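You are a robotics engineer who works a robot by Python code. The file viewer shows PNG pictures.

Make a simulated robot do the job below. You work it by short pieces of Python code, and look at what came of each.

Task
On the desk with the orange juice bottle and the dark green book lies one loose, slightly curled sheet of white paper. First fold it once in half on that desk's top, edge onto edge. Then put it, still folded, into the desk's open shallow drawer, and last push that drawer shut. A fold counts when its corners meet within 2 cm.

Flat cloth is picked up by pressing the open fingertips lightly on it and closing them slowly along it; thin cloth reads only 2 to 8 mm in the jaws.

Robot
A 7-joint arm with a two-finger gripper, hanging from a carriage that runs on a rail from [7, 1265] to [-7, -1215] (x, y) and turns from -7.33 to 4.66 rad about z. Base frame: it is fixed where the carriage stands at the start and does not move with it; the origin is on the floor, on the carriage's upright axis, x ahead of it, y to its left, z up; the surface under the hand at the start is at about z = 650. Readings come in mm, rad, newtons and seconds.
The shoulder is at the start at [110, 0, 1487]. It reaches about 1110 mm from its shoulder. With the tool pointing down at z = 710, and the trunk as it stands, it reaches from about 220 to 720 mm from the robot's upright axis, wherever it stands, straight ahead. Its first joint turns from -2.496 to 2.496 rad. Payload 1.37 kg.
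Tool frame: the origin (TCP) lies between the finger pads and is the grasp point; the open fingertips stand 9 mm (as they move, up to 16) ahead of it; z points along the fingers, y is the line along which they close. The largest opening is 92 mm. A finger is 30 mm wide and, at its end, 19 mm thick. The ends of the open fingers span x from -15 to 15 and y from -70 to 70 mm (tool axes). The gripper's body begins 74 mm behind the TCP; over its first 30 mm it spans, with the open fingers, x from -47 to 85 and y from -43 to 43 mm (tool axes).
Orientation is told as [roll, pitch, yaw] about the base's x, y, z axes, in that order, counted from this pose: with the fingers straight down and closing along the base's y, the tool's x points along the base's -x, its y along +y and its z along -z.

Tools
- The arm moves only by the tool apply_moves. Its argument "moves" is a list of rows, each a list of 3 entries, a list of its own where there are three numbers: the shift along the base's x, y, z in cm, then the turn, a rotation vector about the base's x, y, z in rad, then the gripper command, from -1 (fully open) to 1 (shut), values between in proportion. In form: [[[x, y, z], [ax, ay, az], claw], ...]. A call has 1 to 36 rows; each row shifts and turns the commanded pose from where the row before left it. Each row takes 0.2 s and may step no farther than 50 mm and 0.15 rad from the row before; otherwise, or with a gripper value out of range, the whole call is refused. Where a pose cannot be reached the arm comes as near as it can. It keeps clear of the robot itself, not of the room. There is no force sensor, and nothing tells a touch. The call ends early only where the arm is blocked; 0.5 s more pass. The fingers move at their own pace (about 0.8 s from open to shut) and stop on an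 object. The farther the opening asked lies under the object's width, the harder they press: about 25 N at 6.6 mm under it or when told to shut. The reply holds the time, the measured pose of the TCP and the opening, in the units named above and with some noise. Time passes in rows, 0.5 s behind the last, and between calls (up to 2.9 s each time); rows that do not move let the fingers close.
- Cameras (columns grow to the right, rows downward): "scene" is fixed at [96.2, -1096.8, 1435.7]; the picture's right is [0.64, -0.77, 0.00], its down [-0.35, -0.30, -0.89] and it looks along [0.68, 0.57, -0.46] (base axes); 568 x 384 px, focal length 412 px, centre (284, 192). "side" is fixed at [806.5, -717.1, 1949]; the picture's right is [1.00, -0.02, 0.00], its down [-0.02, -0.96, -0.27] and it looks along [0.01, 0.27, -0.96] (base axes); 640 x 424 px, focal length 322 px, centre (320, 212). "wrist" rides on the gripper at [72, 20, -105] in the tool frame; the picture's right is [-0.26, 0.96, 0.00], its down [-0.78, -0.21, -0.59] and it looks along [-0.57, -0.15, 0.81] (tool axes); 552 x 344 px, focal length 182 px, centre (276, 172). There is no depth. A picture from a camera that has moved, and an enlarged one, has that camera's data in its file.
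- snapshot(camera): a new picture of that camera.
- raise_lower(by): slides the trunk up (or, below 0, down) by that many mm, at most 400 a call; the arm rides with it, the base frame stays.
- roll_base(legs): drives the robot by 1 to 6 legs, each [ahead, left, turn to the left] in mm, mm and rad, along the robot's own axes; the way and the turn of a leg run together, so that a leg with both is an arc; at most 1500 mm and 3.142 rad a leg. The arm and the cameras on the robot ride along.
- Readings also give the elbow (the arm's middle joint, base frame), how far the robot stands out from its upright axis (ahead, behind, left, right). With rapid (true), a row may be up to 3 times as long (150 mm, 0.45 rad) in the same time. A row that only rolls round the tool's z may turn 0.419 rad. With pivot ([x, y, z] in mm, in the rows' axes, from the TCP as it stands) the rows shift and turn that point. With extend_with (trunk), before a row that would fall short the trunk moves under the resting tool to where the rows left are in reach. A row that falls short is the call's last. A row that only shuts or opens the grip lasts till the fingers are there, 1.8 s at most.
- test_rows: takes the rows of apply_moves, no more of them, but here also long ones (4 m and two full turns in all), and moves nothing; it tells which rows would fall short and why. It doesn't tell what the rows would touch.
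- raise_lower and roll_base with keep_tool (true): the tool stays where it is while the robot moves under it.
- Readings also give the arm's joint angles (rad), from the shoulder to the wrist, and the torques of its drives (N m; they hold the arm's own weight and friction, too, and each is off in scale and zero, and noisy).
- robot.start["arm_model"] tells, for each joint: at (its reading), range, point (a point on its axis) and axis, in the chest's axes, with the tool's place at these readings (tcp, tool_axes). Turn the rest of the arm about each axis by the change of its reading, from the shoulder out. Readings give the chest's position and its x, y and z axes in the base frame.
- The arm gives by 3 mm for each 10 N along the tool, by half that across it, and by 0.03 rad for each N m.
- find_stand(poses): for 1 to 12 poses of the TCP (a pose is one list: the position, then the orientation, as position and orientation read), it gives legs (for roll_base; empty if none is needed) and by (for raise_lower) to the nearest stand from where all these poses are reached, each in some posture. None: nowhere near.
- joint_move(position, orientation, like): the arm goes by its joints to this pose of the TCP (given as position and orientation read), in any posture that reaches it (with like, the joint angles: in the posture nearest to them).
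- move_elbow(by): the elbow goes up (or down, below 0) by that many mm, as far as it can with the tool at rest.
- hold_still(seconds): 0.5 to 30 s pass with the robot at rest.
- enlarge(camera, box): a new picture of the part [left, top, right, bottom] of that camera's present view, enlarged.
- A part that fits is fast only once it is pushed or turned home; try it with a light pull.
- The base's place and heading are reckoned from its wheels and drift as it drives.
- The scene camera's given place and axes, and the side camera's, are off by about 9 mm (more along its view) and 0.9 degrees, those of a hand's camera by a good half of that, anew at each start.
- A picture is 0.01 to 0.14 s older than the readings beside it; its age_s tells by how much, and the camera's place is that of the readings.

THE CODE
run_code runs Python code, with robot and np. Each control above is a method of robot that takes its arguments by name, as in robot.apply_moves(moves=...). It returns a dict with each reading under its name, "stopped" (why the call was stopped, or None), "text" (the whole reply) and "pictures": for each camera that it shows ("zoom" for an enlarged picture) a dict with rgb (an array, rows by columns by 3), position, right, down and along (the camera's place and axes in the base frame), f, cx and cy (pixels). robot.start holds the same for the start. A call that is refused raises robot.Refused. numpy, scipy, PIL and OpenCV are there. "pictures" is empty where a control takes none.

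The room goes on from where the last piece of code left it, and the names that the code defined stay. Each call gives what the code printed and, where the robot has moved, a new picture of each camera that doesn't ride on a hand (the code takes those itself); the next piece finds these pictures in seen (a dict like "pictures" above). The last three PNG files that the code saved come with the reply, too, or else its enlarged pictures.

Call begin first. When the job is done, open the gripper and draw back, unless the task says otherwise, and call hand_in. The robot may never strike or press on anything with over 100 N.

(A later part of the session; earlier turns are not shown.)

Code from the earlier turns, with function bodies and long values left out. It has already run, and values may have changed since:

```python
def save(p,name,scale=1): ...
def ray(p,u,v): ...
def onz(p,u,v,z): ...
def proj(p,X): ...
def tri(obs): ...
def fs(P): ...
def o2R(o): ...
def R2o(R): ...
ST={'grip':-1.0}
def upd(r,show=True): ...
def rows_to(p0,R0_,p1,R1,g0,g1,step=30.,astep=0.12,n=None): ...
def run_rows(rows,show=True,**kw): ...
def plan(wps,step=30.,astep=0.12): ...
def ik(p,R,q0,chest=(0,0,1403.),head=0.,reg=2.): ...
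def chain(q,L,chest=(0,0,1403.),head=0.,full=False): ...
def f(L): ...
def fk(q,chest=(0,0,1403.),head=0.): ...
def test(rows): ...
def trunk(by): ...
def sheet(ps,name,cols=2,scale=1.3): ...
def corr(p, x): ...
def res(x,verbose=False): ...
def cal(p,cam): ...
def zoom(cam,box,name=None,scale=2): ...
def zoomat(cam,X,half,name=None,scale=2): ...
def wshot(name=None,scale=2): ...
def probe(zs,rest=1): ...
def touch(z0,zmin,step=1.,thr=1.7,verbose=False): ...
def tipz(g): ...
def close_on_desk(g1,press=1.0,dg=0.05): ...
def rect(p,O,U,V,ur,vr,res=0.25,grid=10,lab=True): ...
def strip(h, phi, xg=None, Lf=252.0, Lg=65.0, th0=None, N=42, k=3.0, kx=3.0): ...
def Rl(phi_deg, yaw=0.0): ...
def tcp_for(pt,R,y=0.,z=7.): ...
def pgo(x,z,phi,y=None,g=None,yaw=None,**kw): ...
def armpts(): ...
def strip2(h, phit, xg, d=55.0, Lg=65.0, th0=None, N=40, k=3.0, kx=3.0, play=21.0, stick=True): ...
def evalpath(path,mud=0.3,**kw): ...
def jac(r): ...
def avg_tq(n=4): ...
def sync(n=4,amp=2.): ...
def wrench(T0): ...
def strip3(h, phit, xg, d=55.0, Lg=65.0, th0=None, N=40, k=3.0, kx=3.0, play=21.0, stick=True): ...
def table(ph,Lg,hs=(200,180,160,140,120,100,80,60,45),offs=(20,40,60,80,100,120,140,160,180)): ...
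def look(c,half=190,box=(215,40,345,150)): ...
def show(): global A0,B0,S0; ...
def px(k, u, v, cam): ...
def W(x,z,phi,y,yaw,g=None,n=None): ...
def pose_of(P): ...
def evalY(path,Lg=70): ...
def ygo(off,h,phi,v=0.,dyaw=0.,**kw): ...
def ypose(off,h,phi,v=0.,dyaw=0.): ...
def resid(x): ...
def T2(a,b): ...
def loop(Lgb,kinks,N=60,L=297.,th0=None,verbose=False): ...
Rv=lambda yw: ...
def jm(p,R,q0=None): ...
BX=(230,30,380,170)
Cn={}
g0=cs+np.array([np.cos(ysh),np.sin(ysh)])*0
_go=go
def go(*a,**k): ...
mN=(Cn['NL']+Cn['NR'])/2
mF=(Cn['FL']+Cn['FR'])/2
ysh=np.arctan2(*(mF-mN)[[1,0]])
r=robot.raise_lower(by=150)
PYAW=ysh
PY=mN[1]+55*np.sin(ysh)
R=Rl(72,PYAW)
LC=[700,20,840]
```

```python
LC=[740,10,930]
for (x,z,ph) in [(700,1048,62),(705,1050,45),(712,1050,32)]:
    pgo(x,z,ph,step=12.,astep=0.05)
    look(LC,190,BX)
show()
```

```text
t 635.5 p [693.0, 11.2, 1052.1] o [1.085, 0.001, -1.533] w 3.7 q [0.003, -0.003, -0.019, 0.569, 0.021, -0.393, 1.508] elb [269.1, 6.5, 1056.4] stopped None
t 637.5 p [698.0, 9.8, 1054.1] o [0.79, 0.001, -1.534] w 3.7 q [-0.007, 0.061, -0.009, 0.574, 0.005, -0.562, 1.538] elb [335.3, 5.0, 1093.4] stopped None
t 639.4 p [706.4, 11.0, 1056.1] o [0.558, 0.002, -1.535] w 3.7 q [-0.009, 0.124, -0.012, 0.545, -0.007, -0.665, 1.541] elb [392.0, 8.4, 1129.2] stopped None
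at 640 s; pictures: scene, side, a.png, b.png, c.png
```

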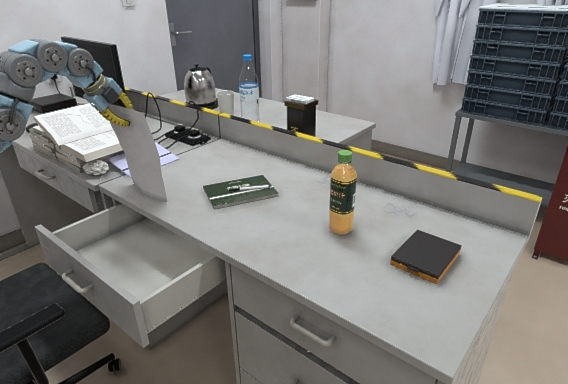

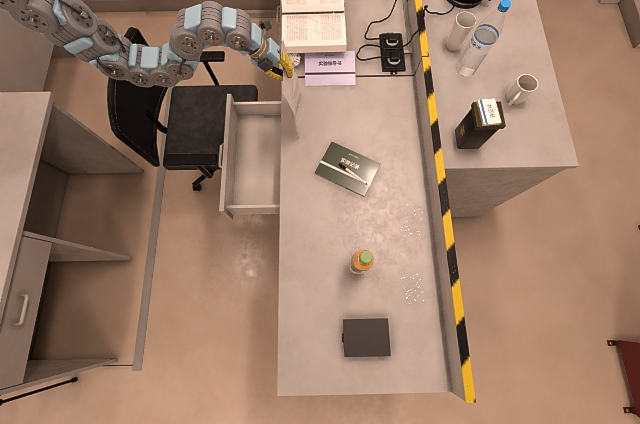

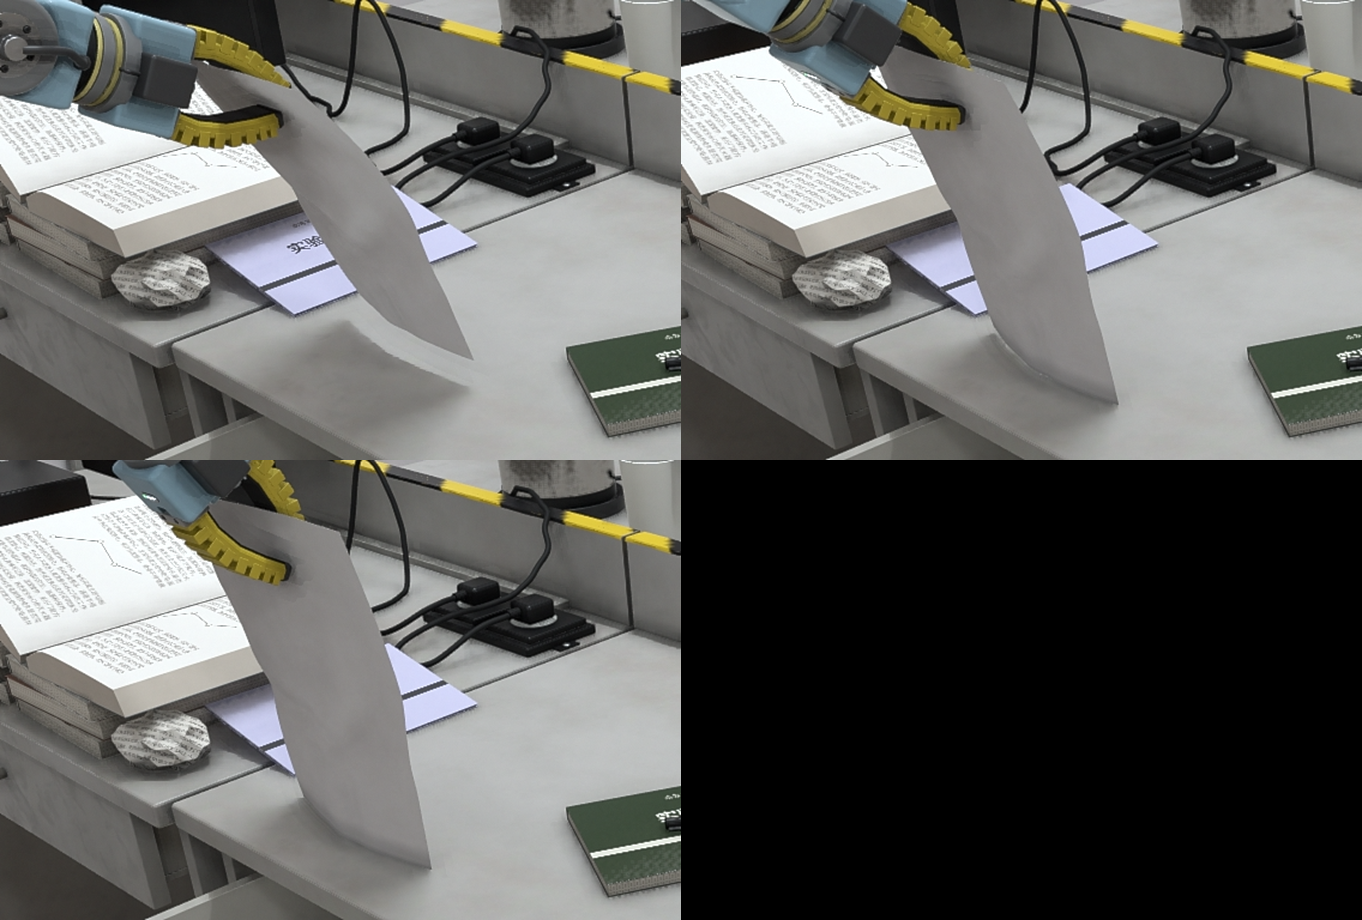

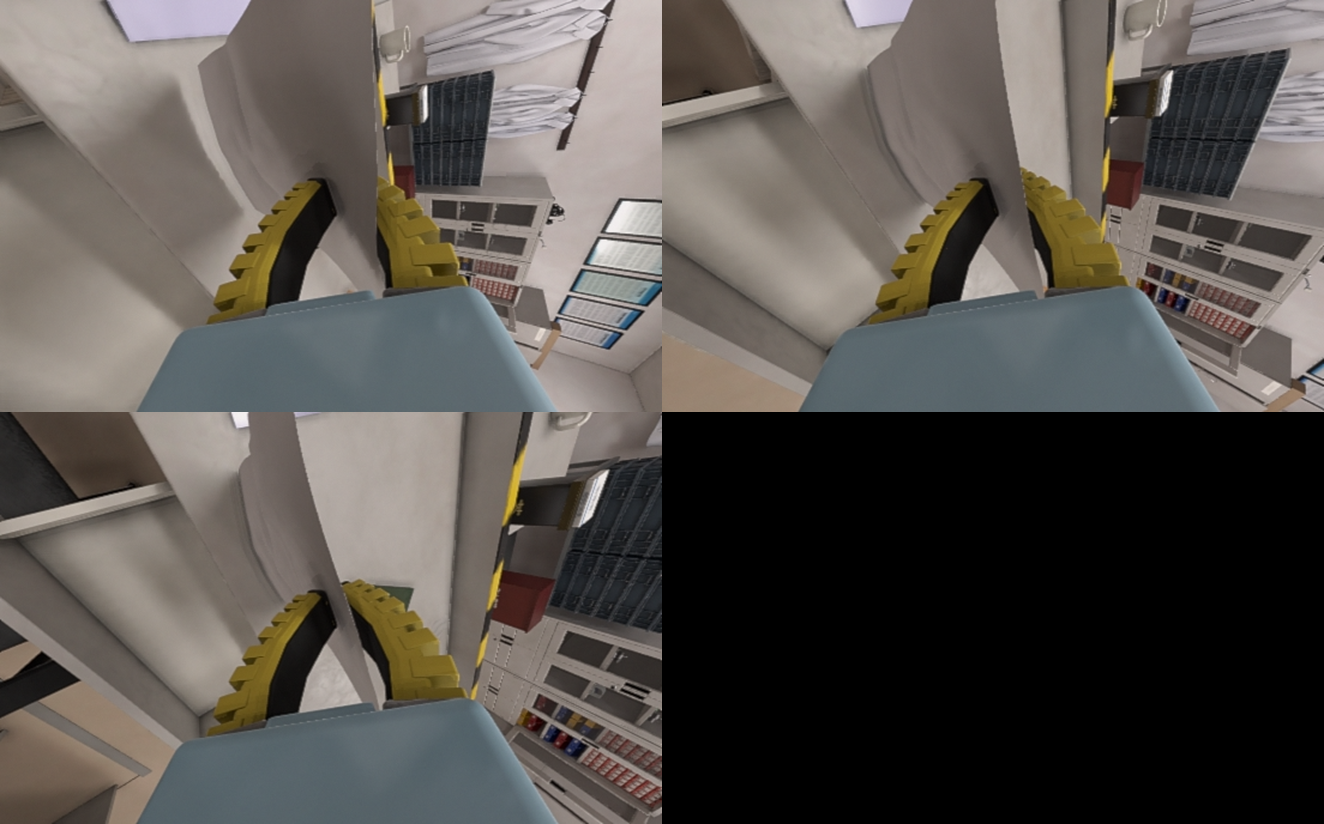

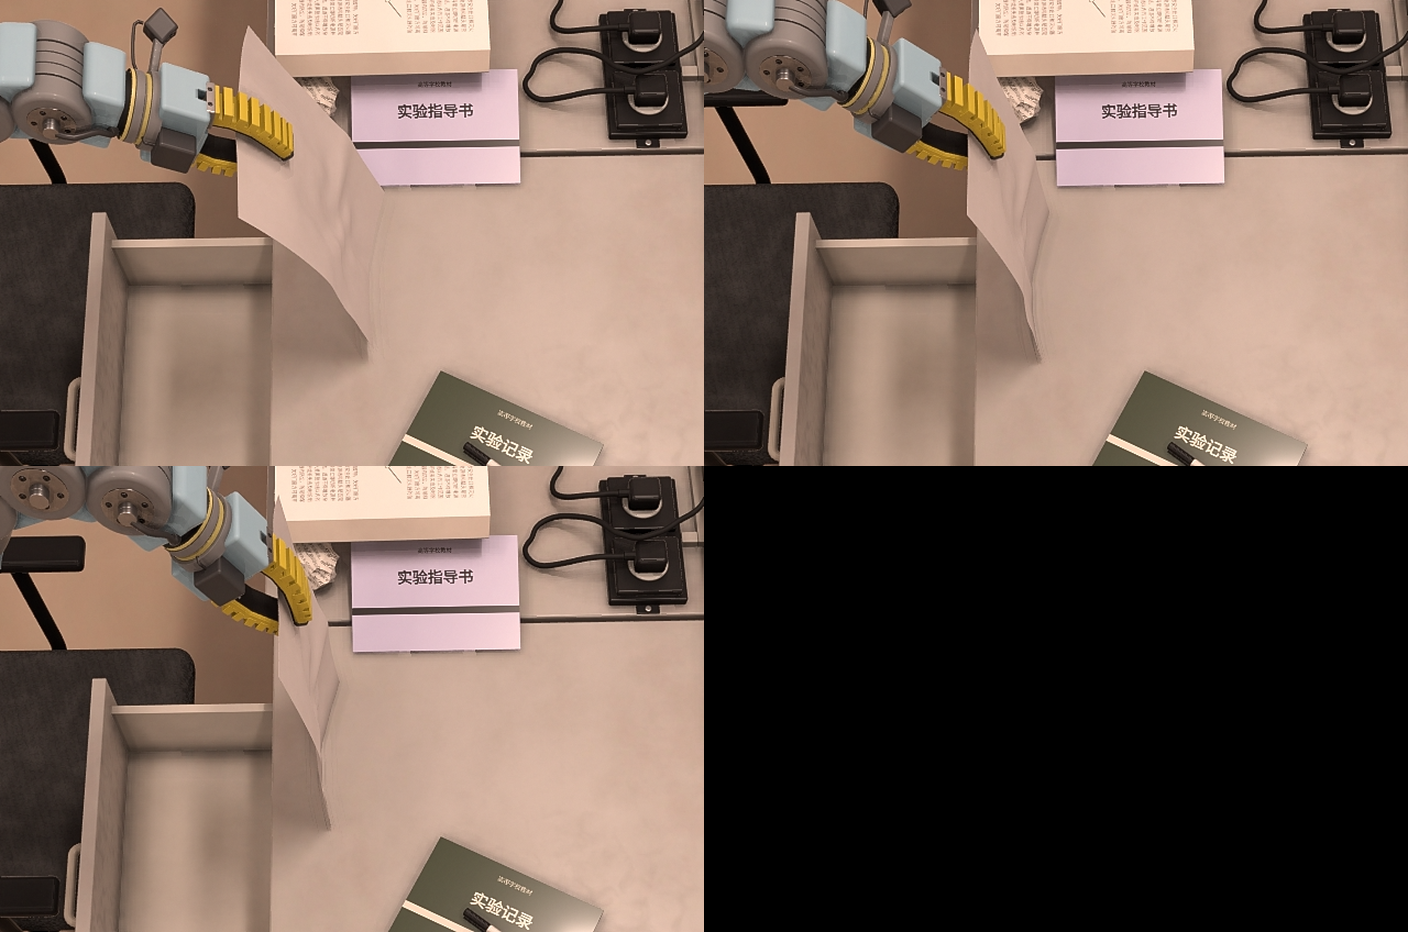

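```python
LC=[780,10,910]
for (x,z,ph) in [(755,1044,32),(790,1030,34),(815,1008,40),(830,980,48)]:
    pgo(x,z,ph,step=8.,astep=0.05)
    look(LC,170,BX)
show()
```

```text
t 641.4 p [751.0, 11.2, 1050.8] o [0.562, 0.002, -1.533] w 3.7 q [-0.002, 0.161, -0.016, 0.489, -0.012, -0.625, 1.534] elb [425.9, 4.4, 1139.5] stopped None
t 643.5 p [784.5, 10.7, 1037.6] o [0.59, 0.002, -1.533] w 3.7 q [0.007, 0.182, -0.021, 0.443, -0.014, -0.574, 1.531] elb [439.8, 6.2, 1143.4] stopped None
t 645.3 p [809.9, 9.8, 1014.7] o [0.701, 0.0, -1.533] w 3.7 q [0.014, 0.173, -0.023, 0.412, -0.012, -0.489, 1.525] elb [434.1, 4.2, 1123.8] stopped None
t 647.0 p [825.4, 9.9, 984.7] o [0.838, -0.003, -1.534] w 3.7 q [0.019, 0.155, -0.024, 0.384, -0.007, -0.387, 1.515] elb [415.8, 4.1, 1094.0] stopped None
at 647 s; pictures: scene, side, a.png, b.png, c.png
```

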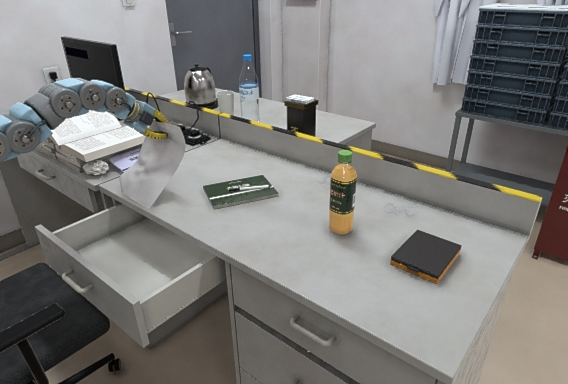

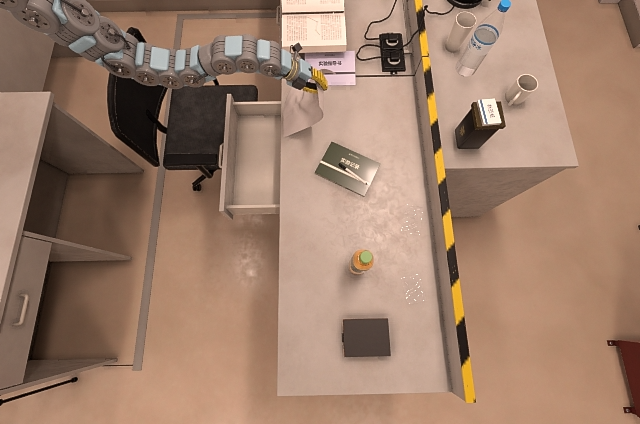

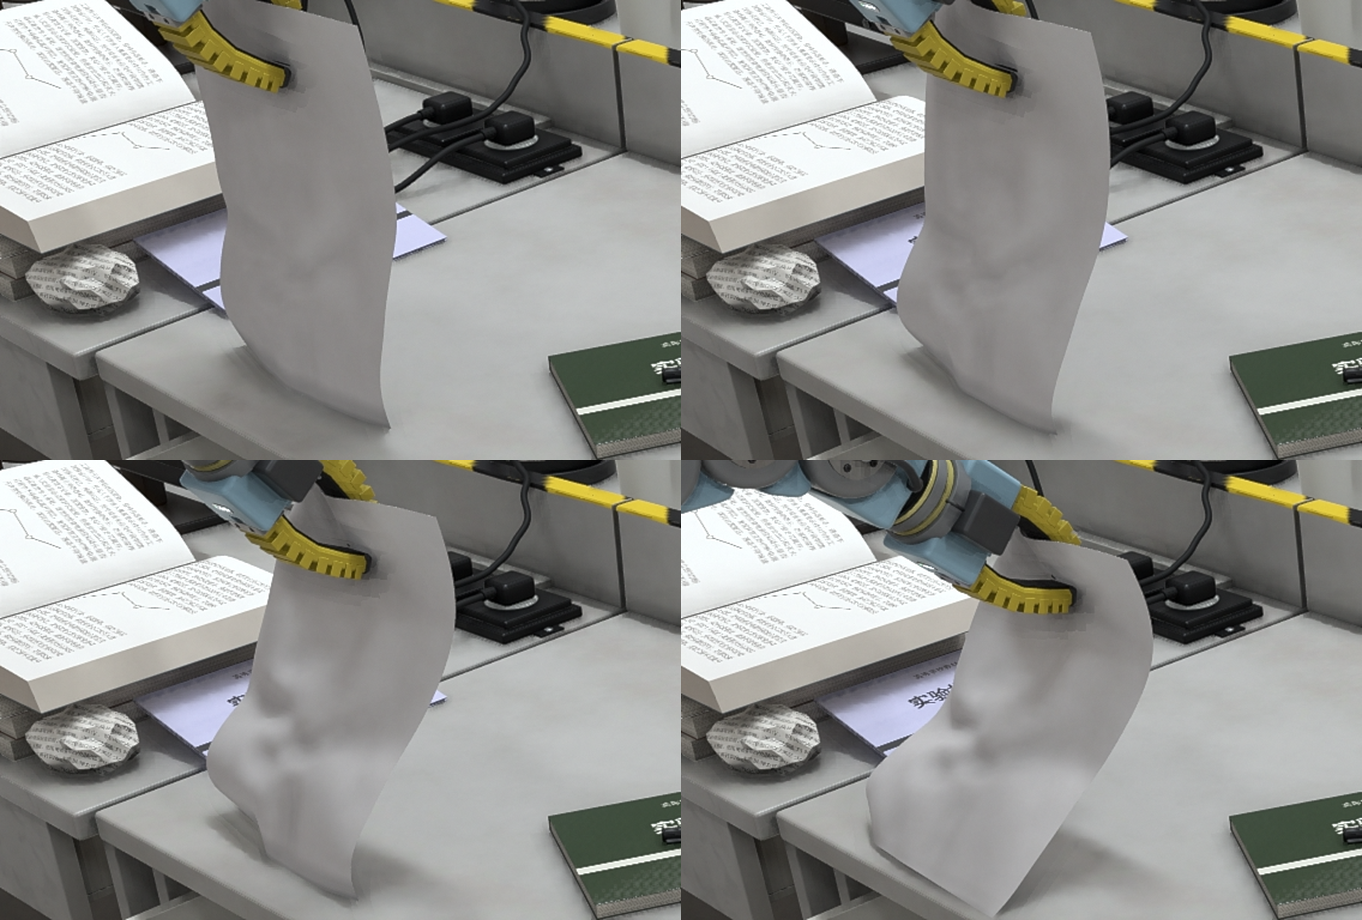

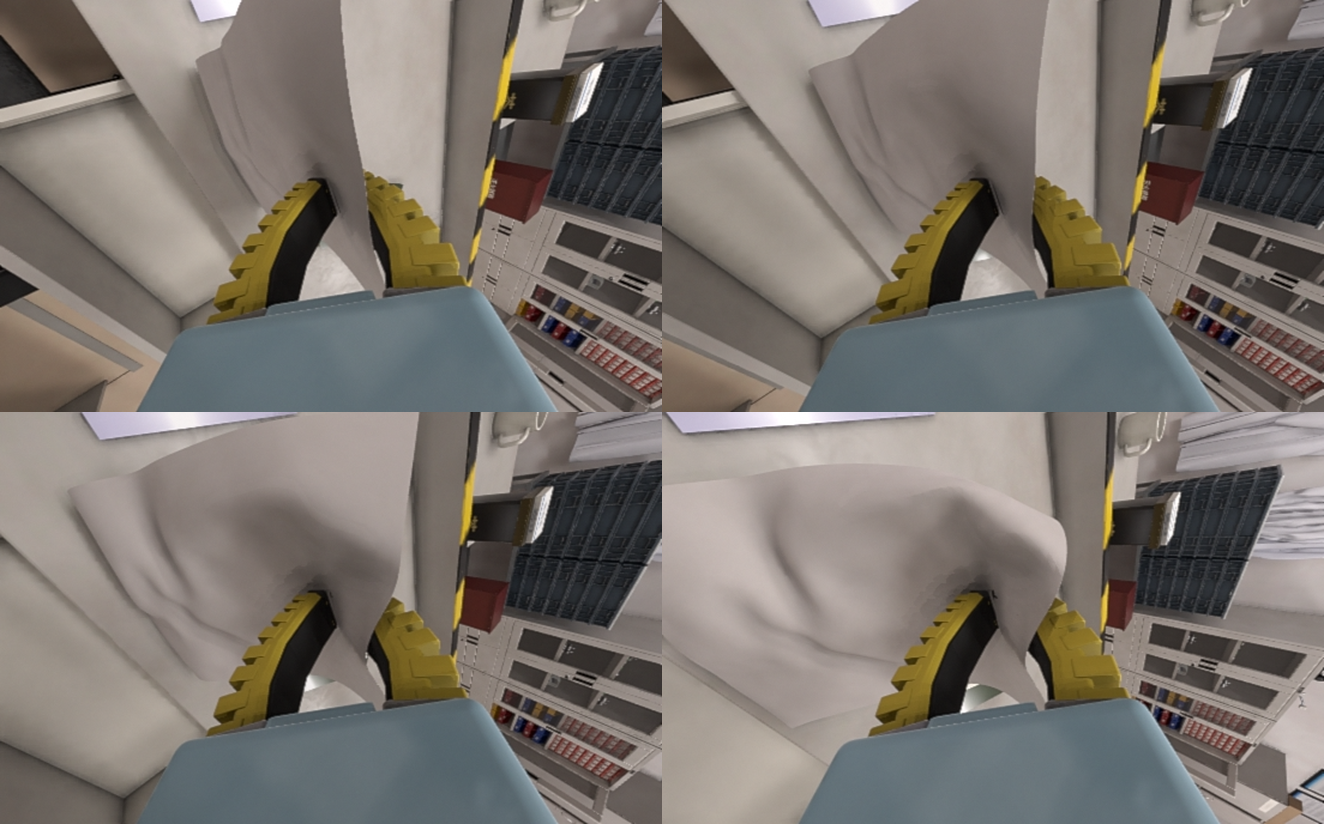

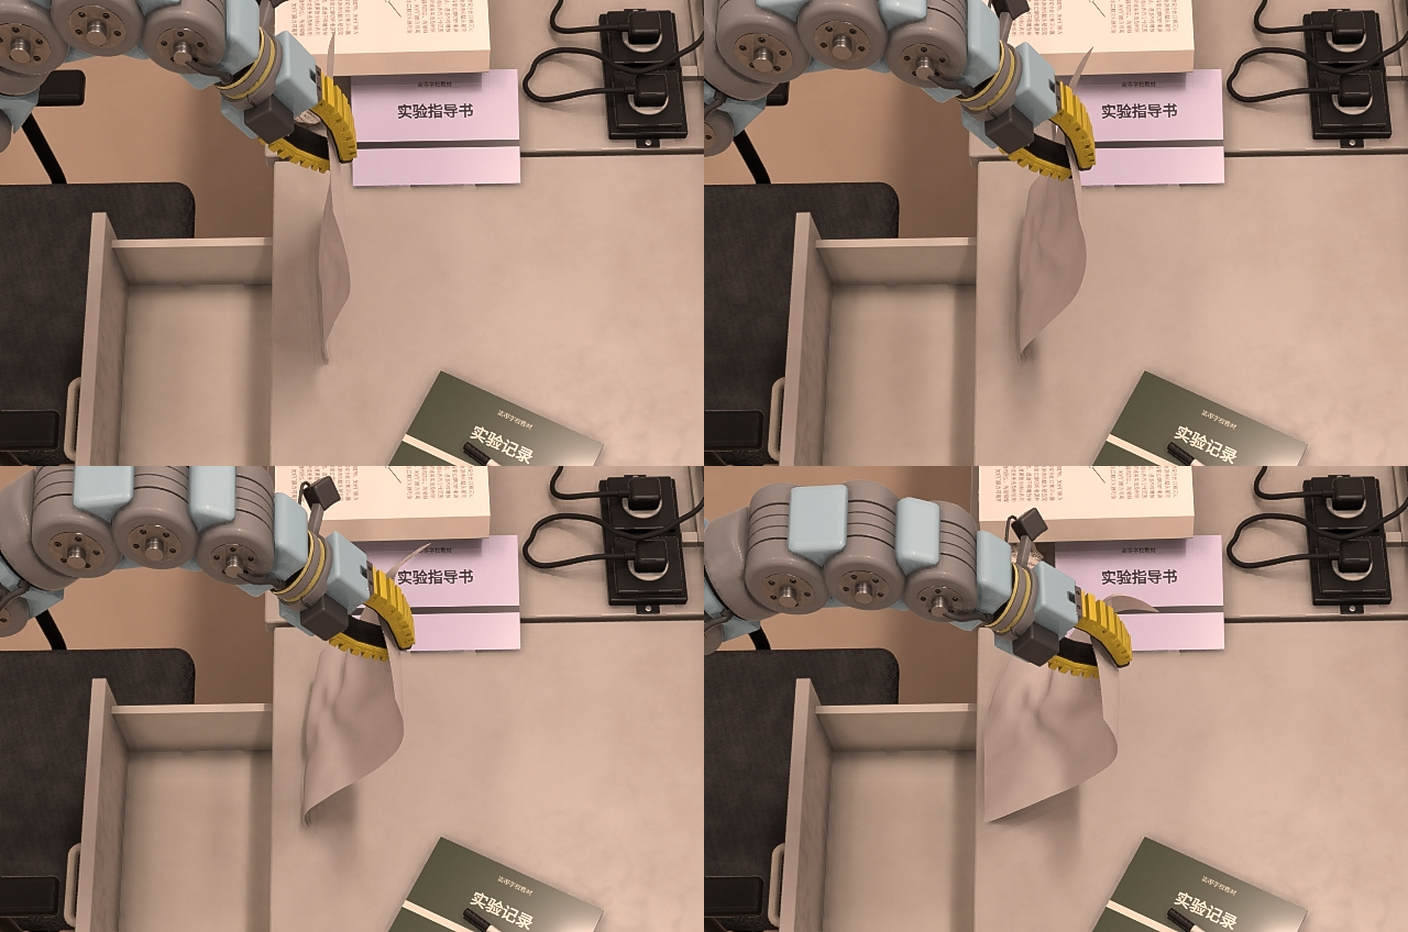

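```python
LC=[780,10,930]
for (x,z,ph) in [(825,1020,46),(810,1055,50),(770,1070,70),(735,1060,84)]:
    pgo(x,z,ph,step=10.,astep=0.05)
    look(LC,190,BX)
show()
```

```text
t 648.7 p [819.4, 10.1, 1025.3] o [0.804, 0.001, -1.534] w 3.7 q [0.007, 0.162, -0.012, 0.417, 0.009, -0.45, 1.532] elb [426.6, 4.3, 1116.1] stopped None
t 650.1 p [805.2, 10.4, 1060.4] o [0.872, -0.002, -1.534] w 3.7 q [0.007, 0.145, -0.016, 0.459, 0.003, -0.466, 1.525] elb [408.0, 2.5, 1114.7] stopped None
t 653.0 p [764.5, 10.7, 1072.5] o [1.225, -0.004, -1.532] w 3.7 q [0.012, 0.049, -0.023, 0.501, 0.031, -0.309, 1.492] elb [320.5, 4.9, 1056.1] stopped None
t 654.6 p [728.5, 10.4, 1061.9] o [1.467, -0.005, -1.531] w 3.7 q [0.003, -0.005, -0.003, 0.483, 0.093, -0.15, 1.47] elb [260.5, 1.2, 1023.7] stopped None
at 655 s; pictures: scene, side, a.png, b.png, c.png
```

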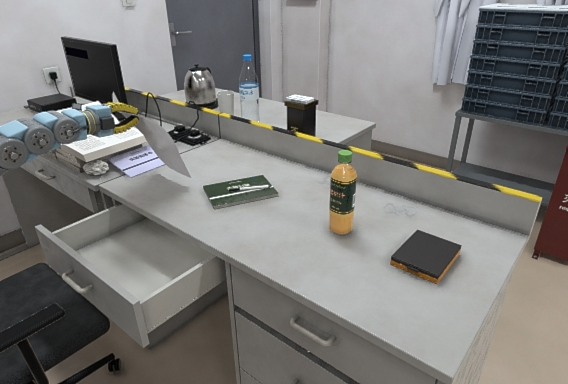

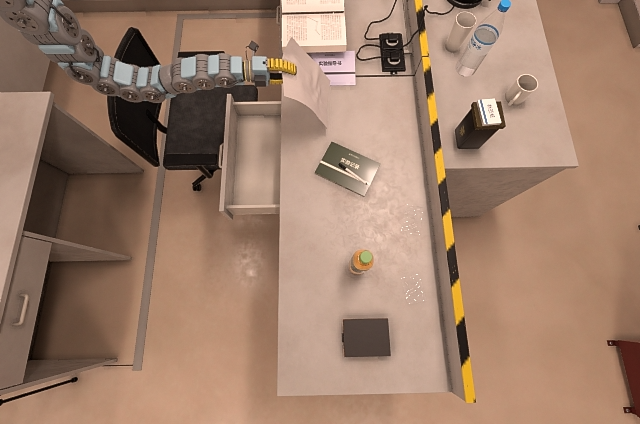

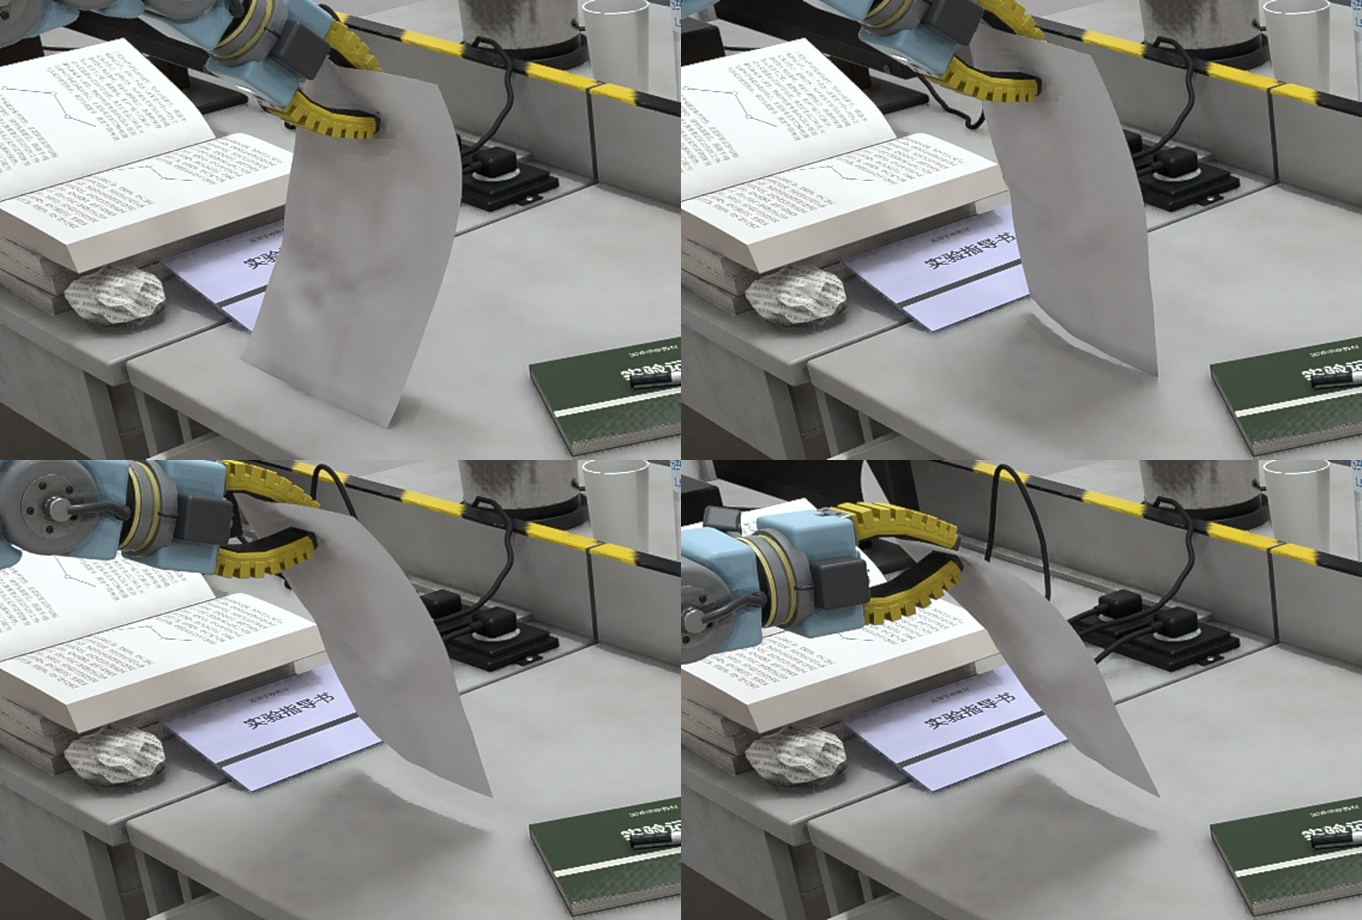

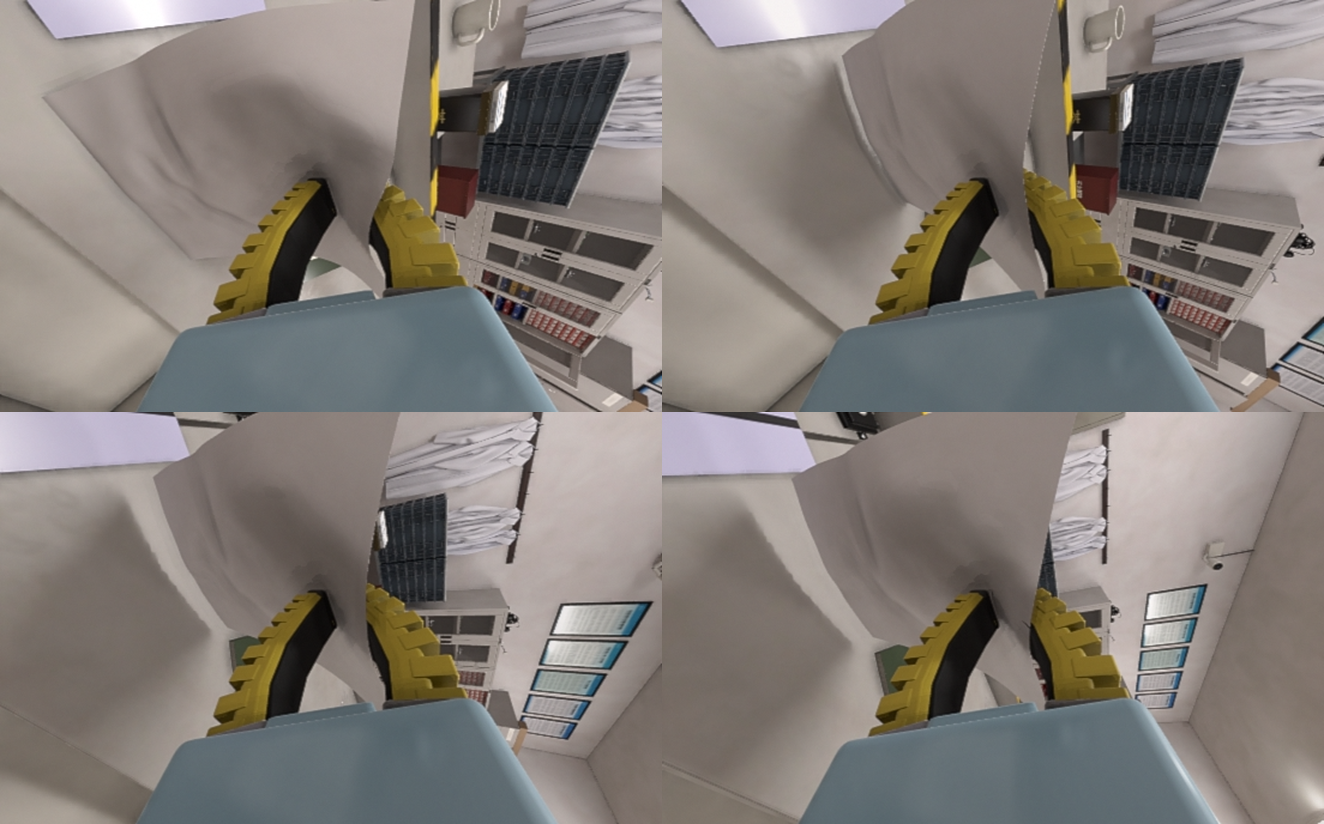

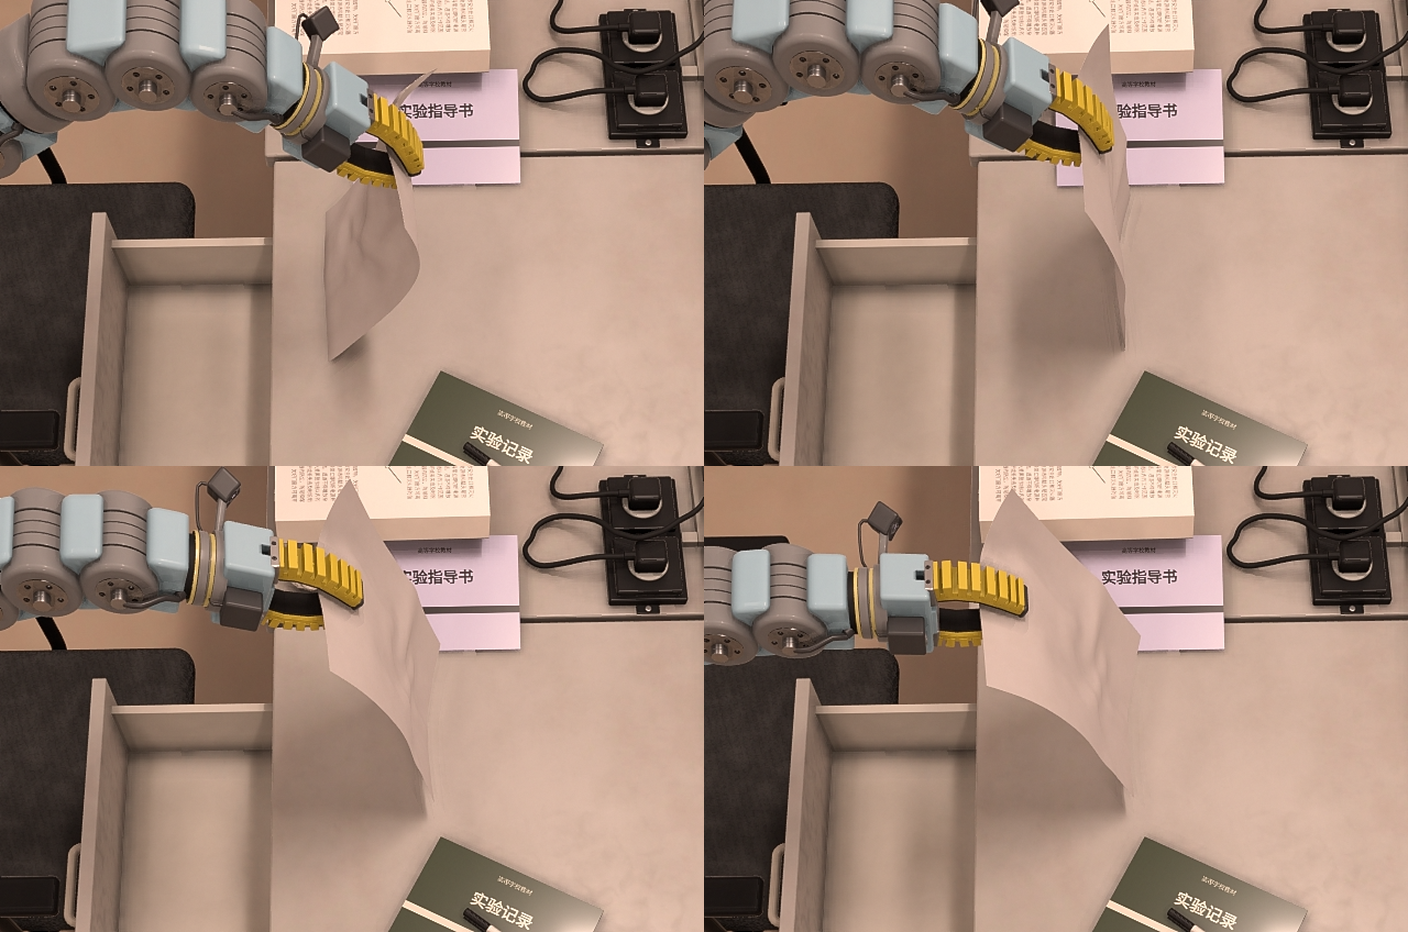

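```python
LC=[780,10,860]
pgo(725,1000,86,step=12.,astep=0.05,show=False)
pgo(700,930,82,step=12.,astep=0.05,show=False)
look(LC,170,BX)
pgo(675,860,74,step=12.,astep=0.05,show=False)
pgo(668,835,68,step=12.,astep=0.05)
look(LC,170,BX)
pgo(655,838,68,g=0.3,n=4)
pgo(610,840,68,g=0.0,step=12.)
look(LC,170,BX)
show()
```

```text
t 662.2 p [659.5, 11.4, 838.3] o [1.186, -0.001, -1.53] w 3.7 q [-0.007, -0.03, 0.003, 0.37, 0.152, -0.068, 1.414] elb [206.2, -2.5, 978.0] stopped None
t 663.7 p [646.8, 11.1, 840.6] o [1.184, -0.001, -1.53] w 33.4 q [-0.003, -0.042, 0.002, 0.384, 0.15, -0.075, 1.41] elb [192.0, -0.2, 979.2] stopped None
t 665.1 p [602.2, 10.3, 844.6] o [1.184, -0.001, -1.53] w 47.2 q [-0.021, -0.086, 0.01, 0.419, 0.087, -0.079, 1.496] elb [147.9, -7.1, 979.1] stopped None
at 665 s; pictures: scene, side, a.png, b.png, c.png
```

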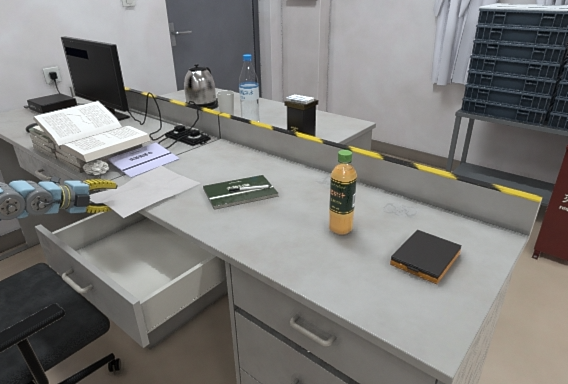

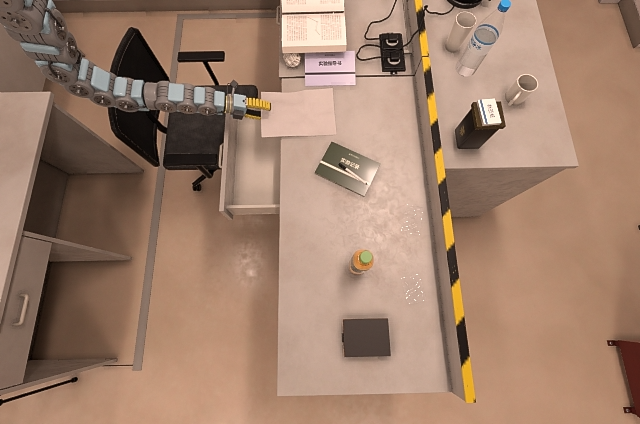

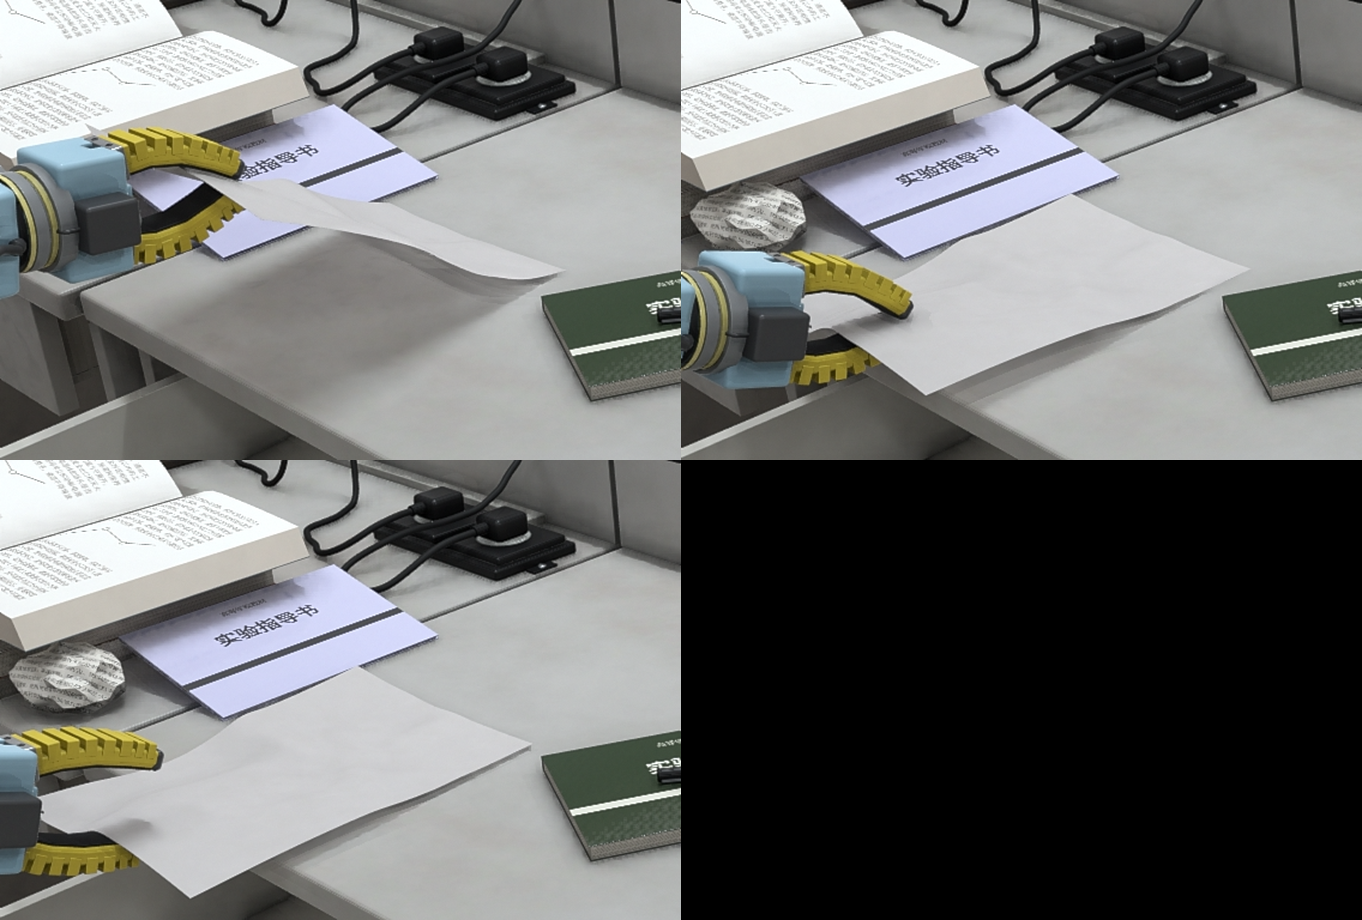

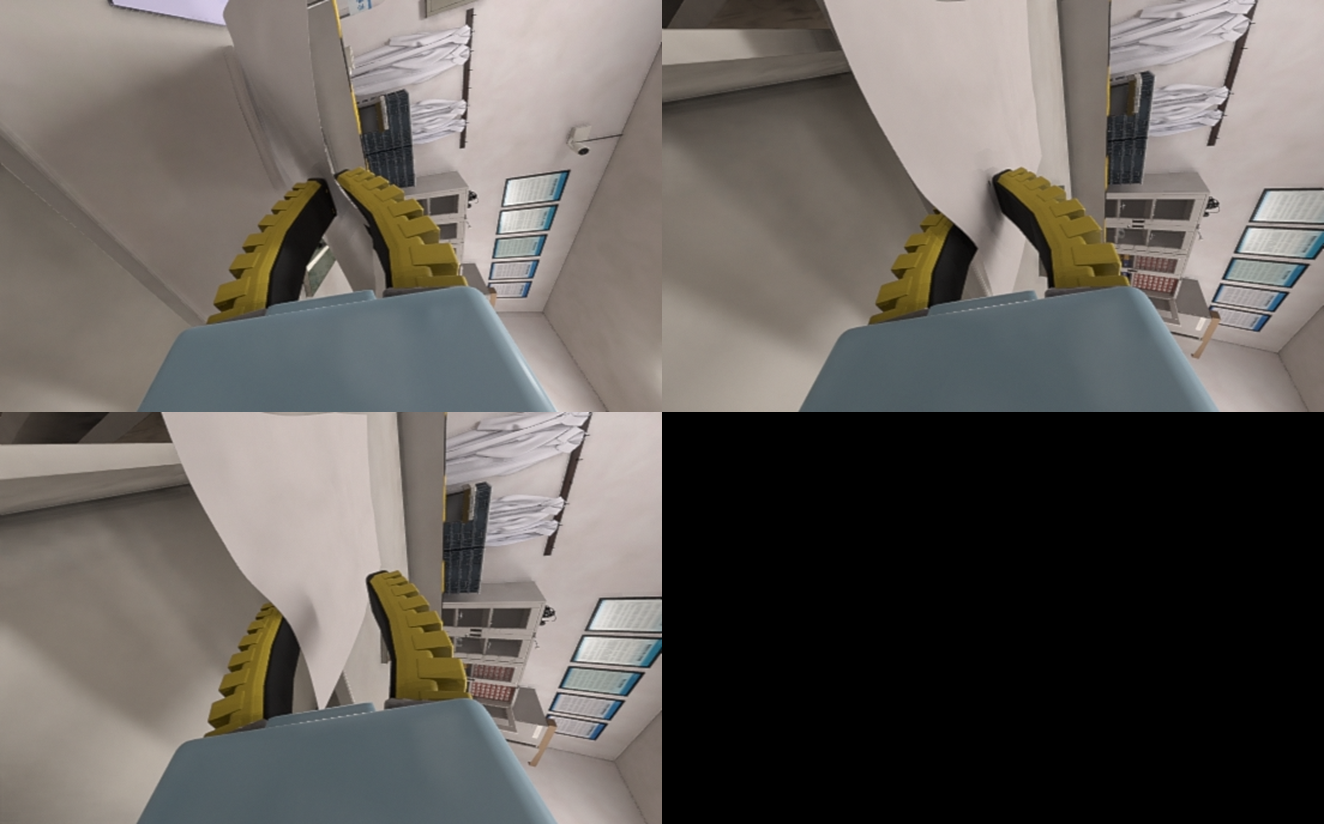

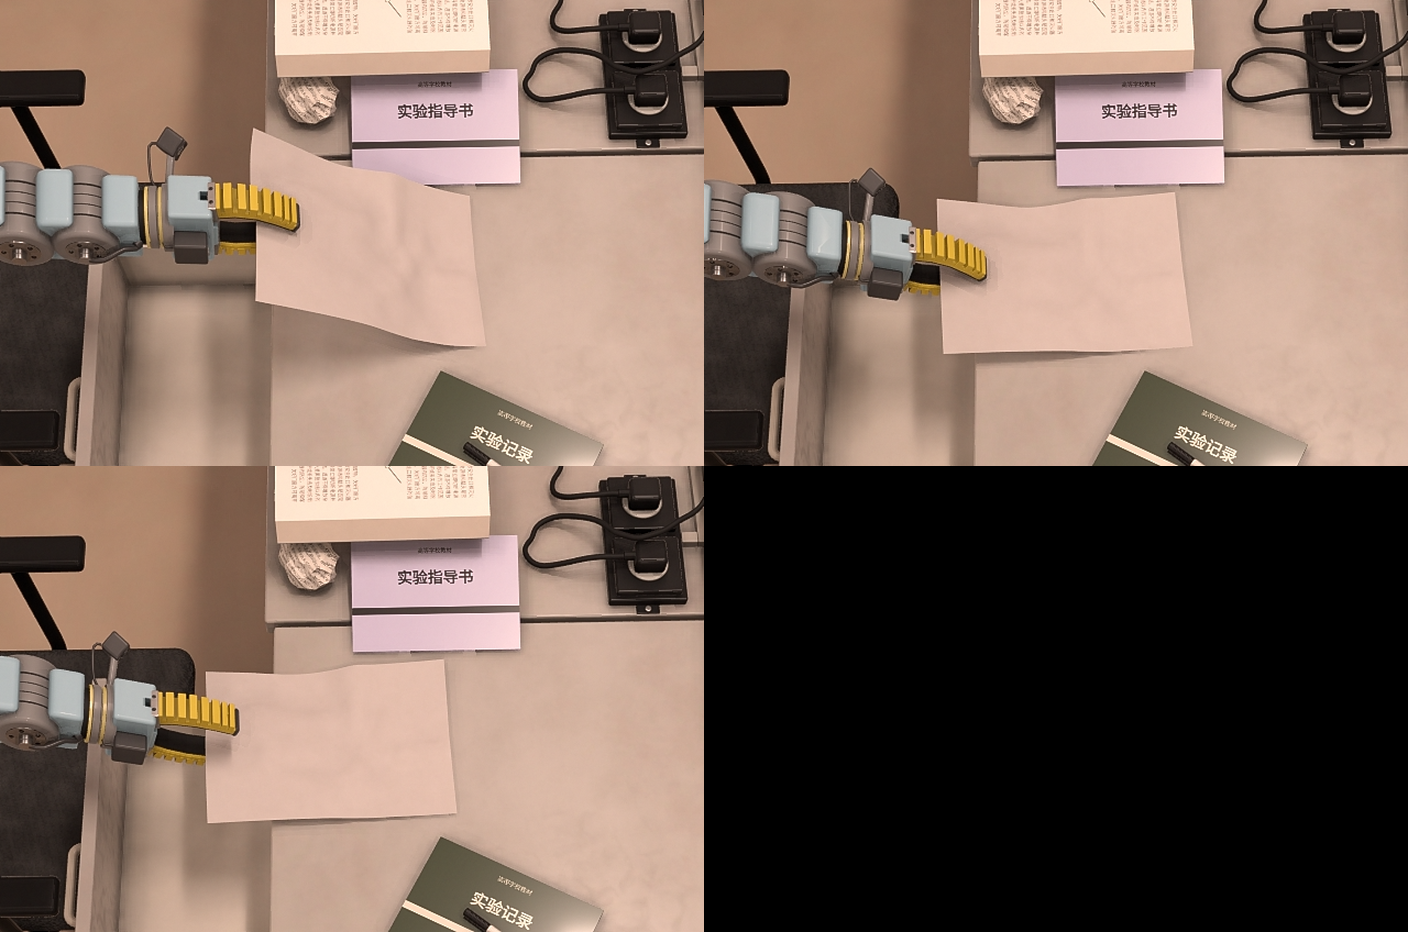

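```python
pgo(640,838,68,step=10.,show=False)
pgo(640,818,70,g=-0.7,n=6)
look(LC,170,BX)
pgo(572,830,70,step=12.)
look(LC,170,BX)
show()
```

```text
t 668.0 p [632.3, 10.2, 822.2] o [1.221, -0.001, -1.529] w 78.6 q [-0.04, -0.047, 0.019, 0.358, 0.115, -0.023, 1.491] elb [176.7, -6.6, 973.5] stopped None
t 669.6 p [564.5, 10.1, 833.6] o [1.221, -0.001, -1.529] w 78.6 q [-0.026, -0.115, 0.012, 0.417, 0.122, -0.035, 1.47] elb [107.9, -6.6, 974.9] stopped None
at 670 s; pictures: scene, side, a.png, b.png, c.png
```

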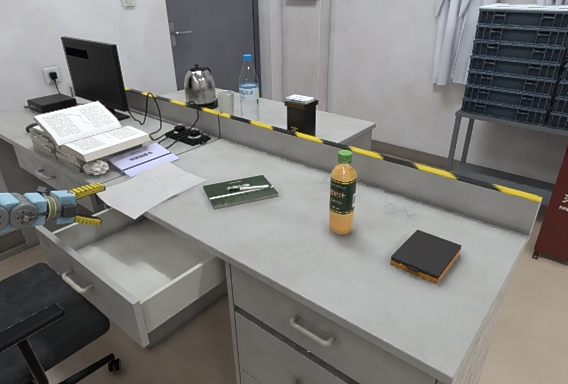

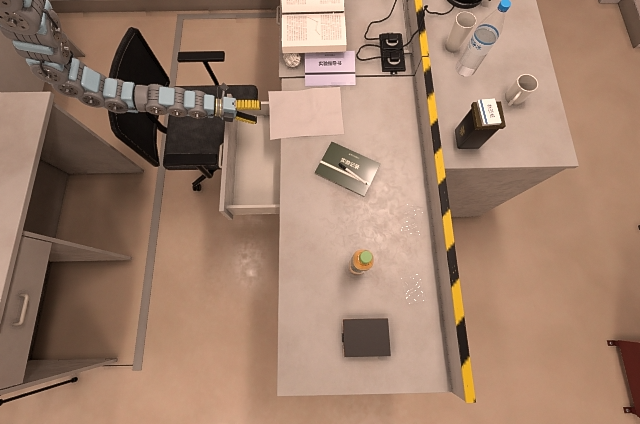

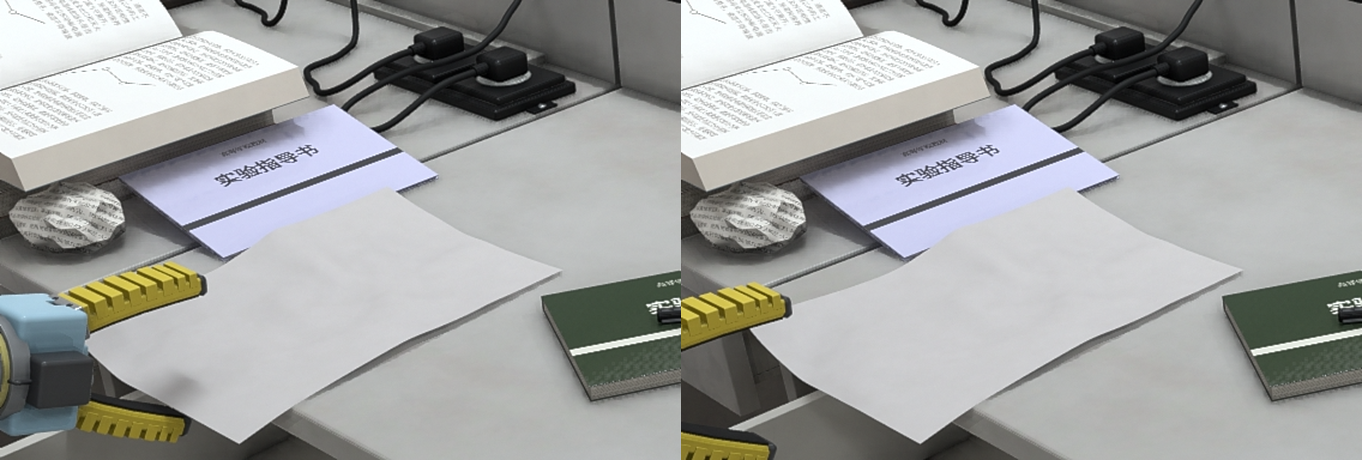

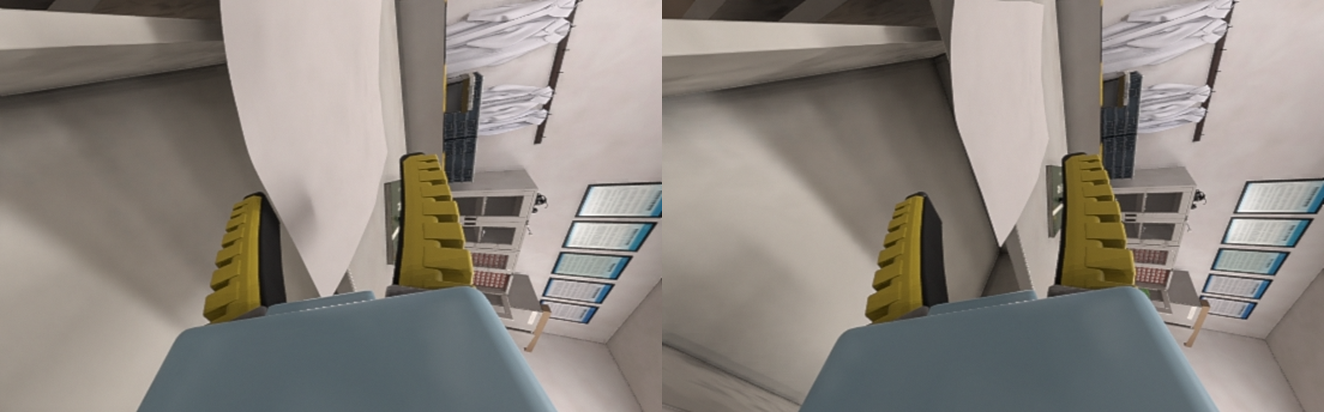

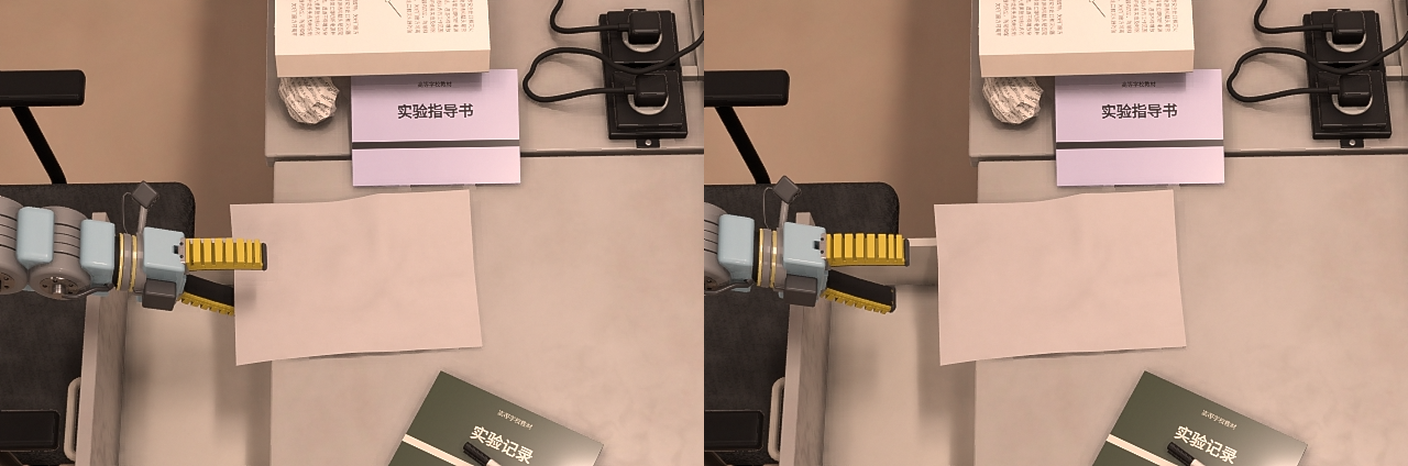

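```python
pgo(585,900,55,y=-60,yaw=0.,step=25.,astep=0.1)
pgo(625,850,45,y=-190,yaw=0.,g=0.5,step=25.,astep=0.1)
z1=zoomat('scene',[665,170,790],45,'z1.png'); z2=zoomat('scene',[650,-200,800],70,'z2.png'); w=wshot('w.png')
```

```text
t 671.0 p [576.9, -62.4, 902.1] o [0.961, 0.0, -1.569] w 78.6 q [0.154, -0.105, 0.166, 0.538, 0.293, -0.279, 1.606] elb [146.2, -66.5, 1017.9] stopped None
t 672.8 p [620.5, -189.3, 856.1] o [0.788, -0.003, -1.567] w 24.2 q [0.199, -0.009, 0.325, 0.421, 0.775, -0.286, 1.395] elb [213.9, -166.6, 1045.1] stopped None
at 673 s; pictures: scene, side, z1.png, z2.png, w.png
```

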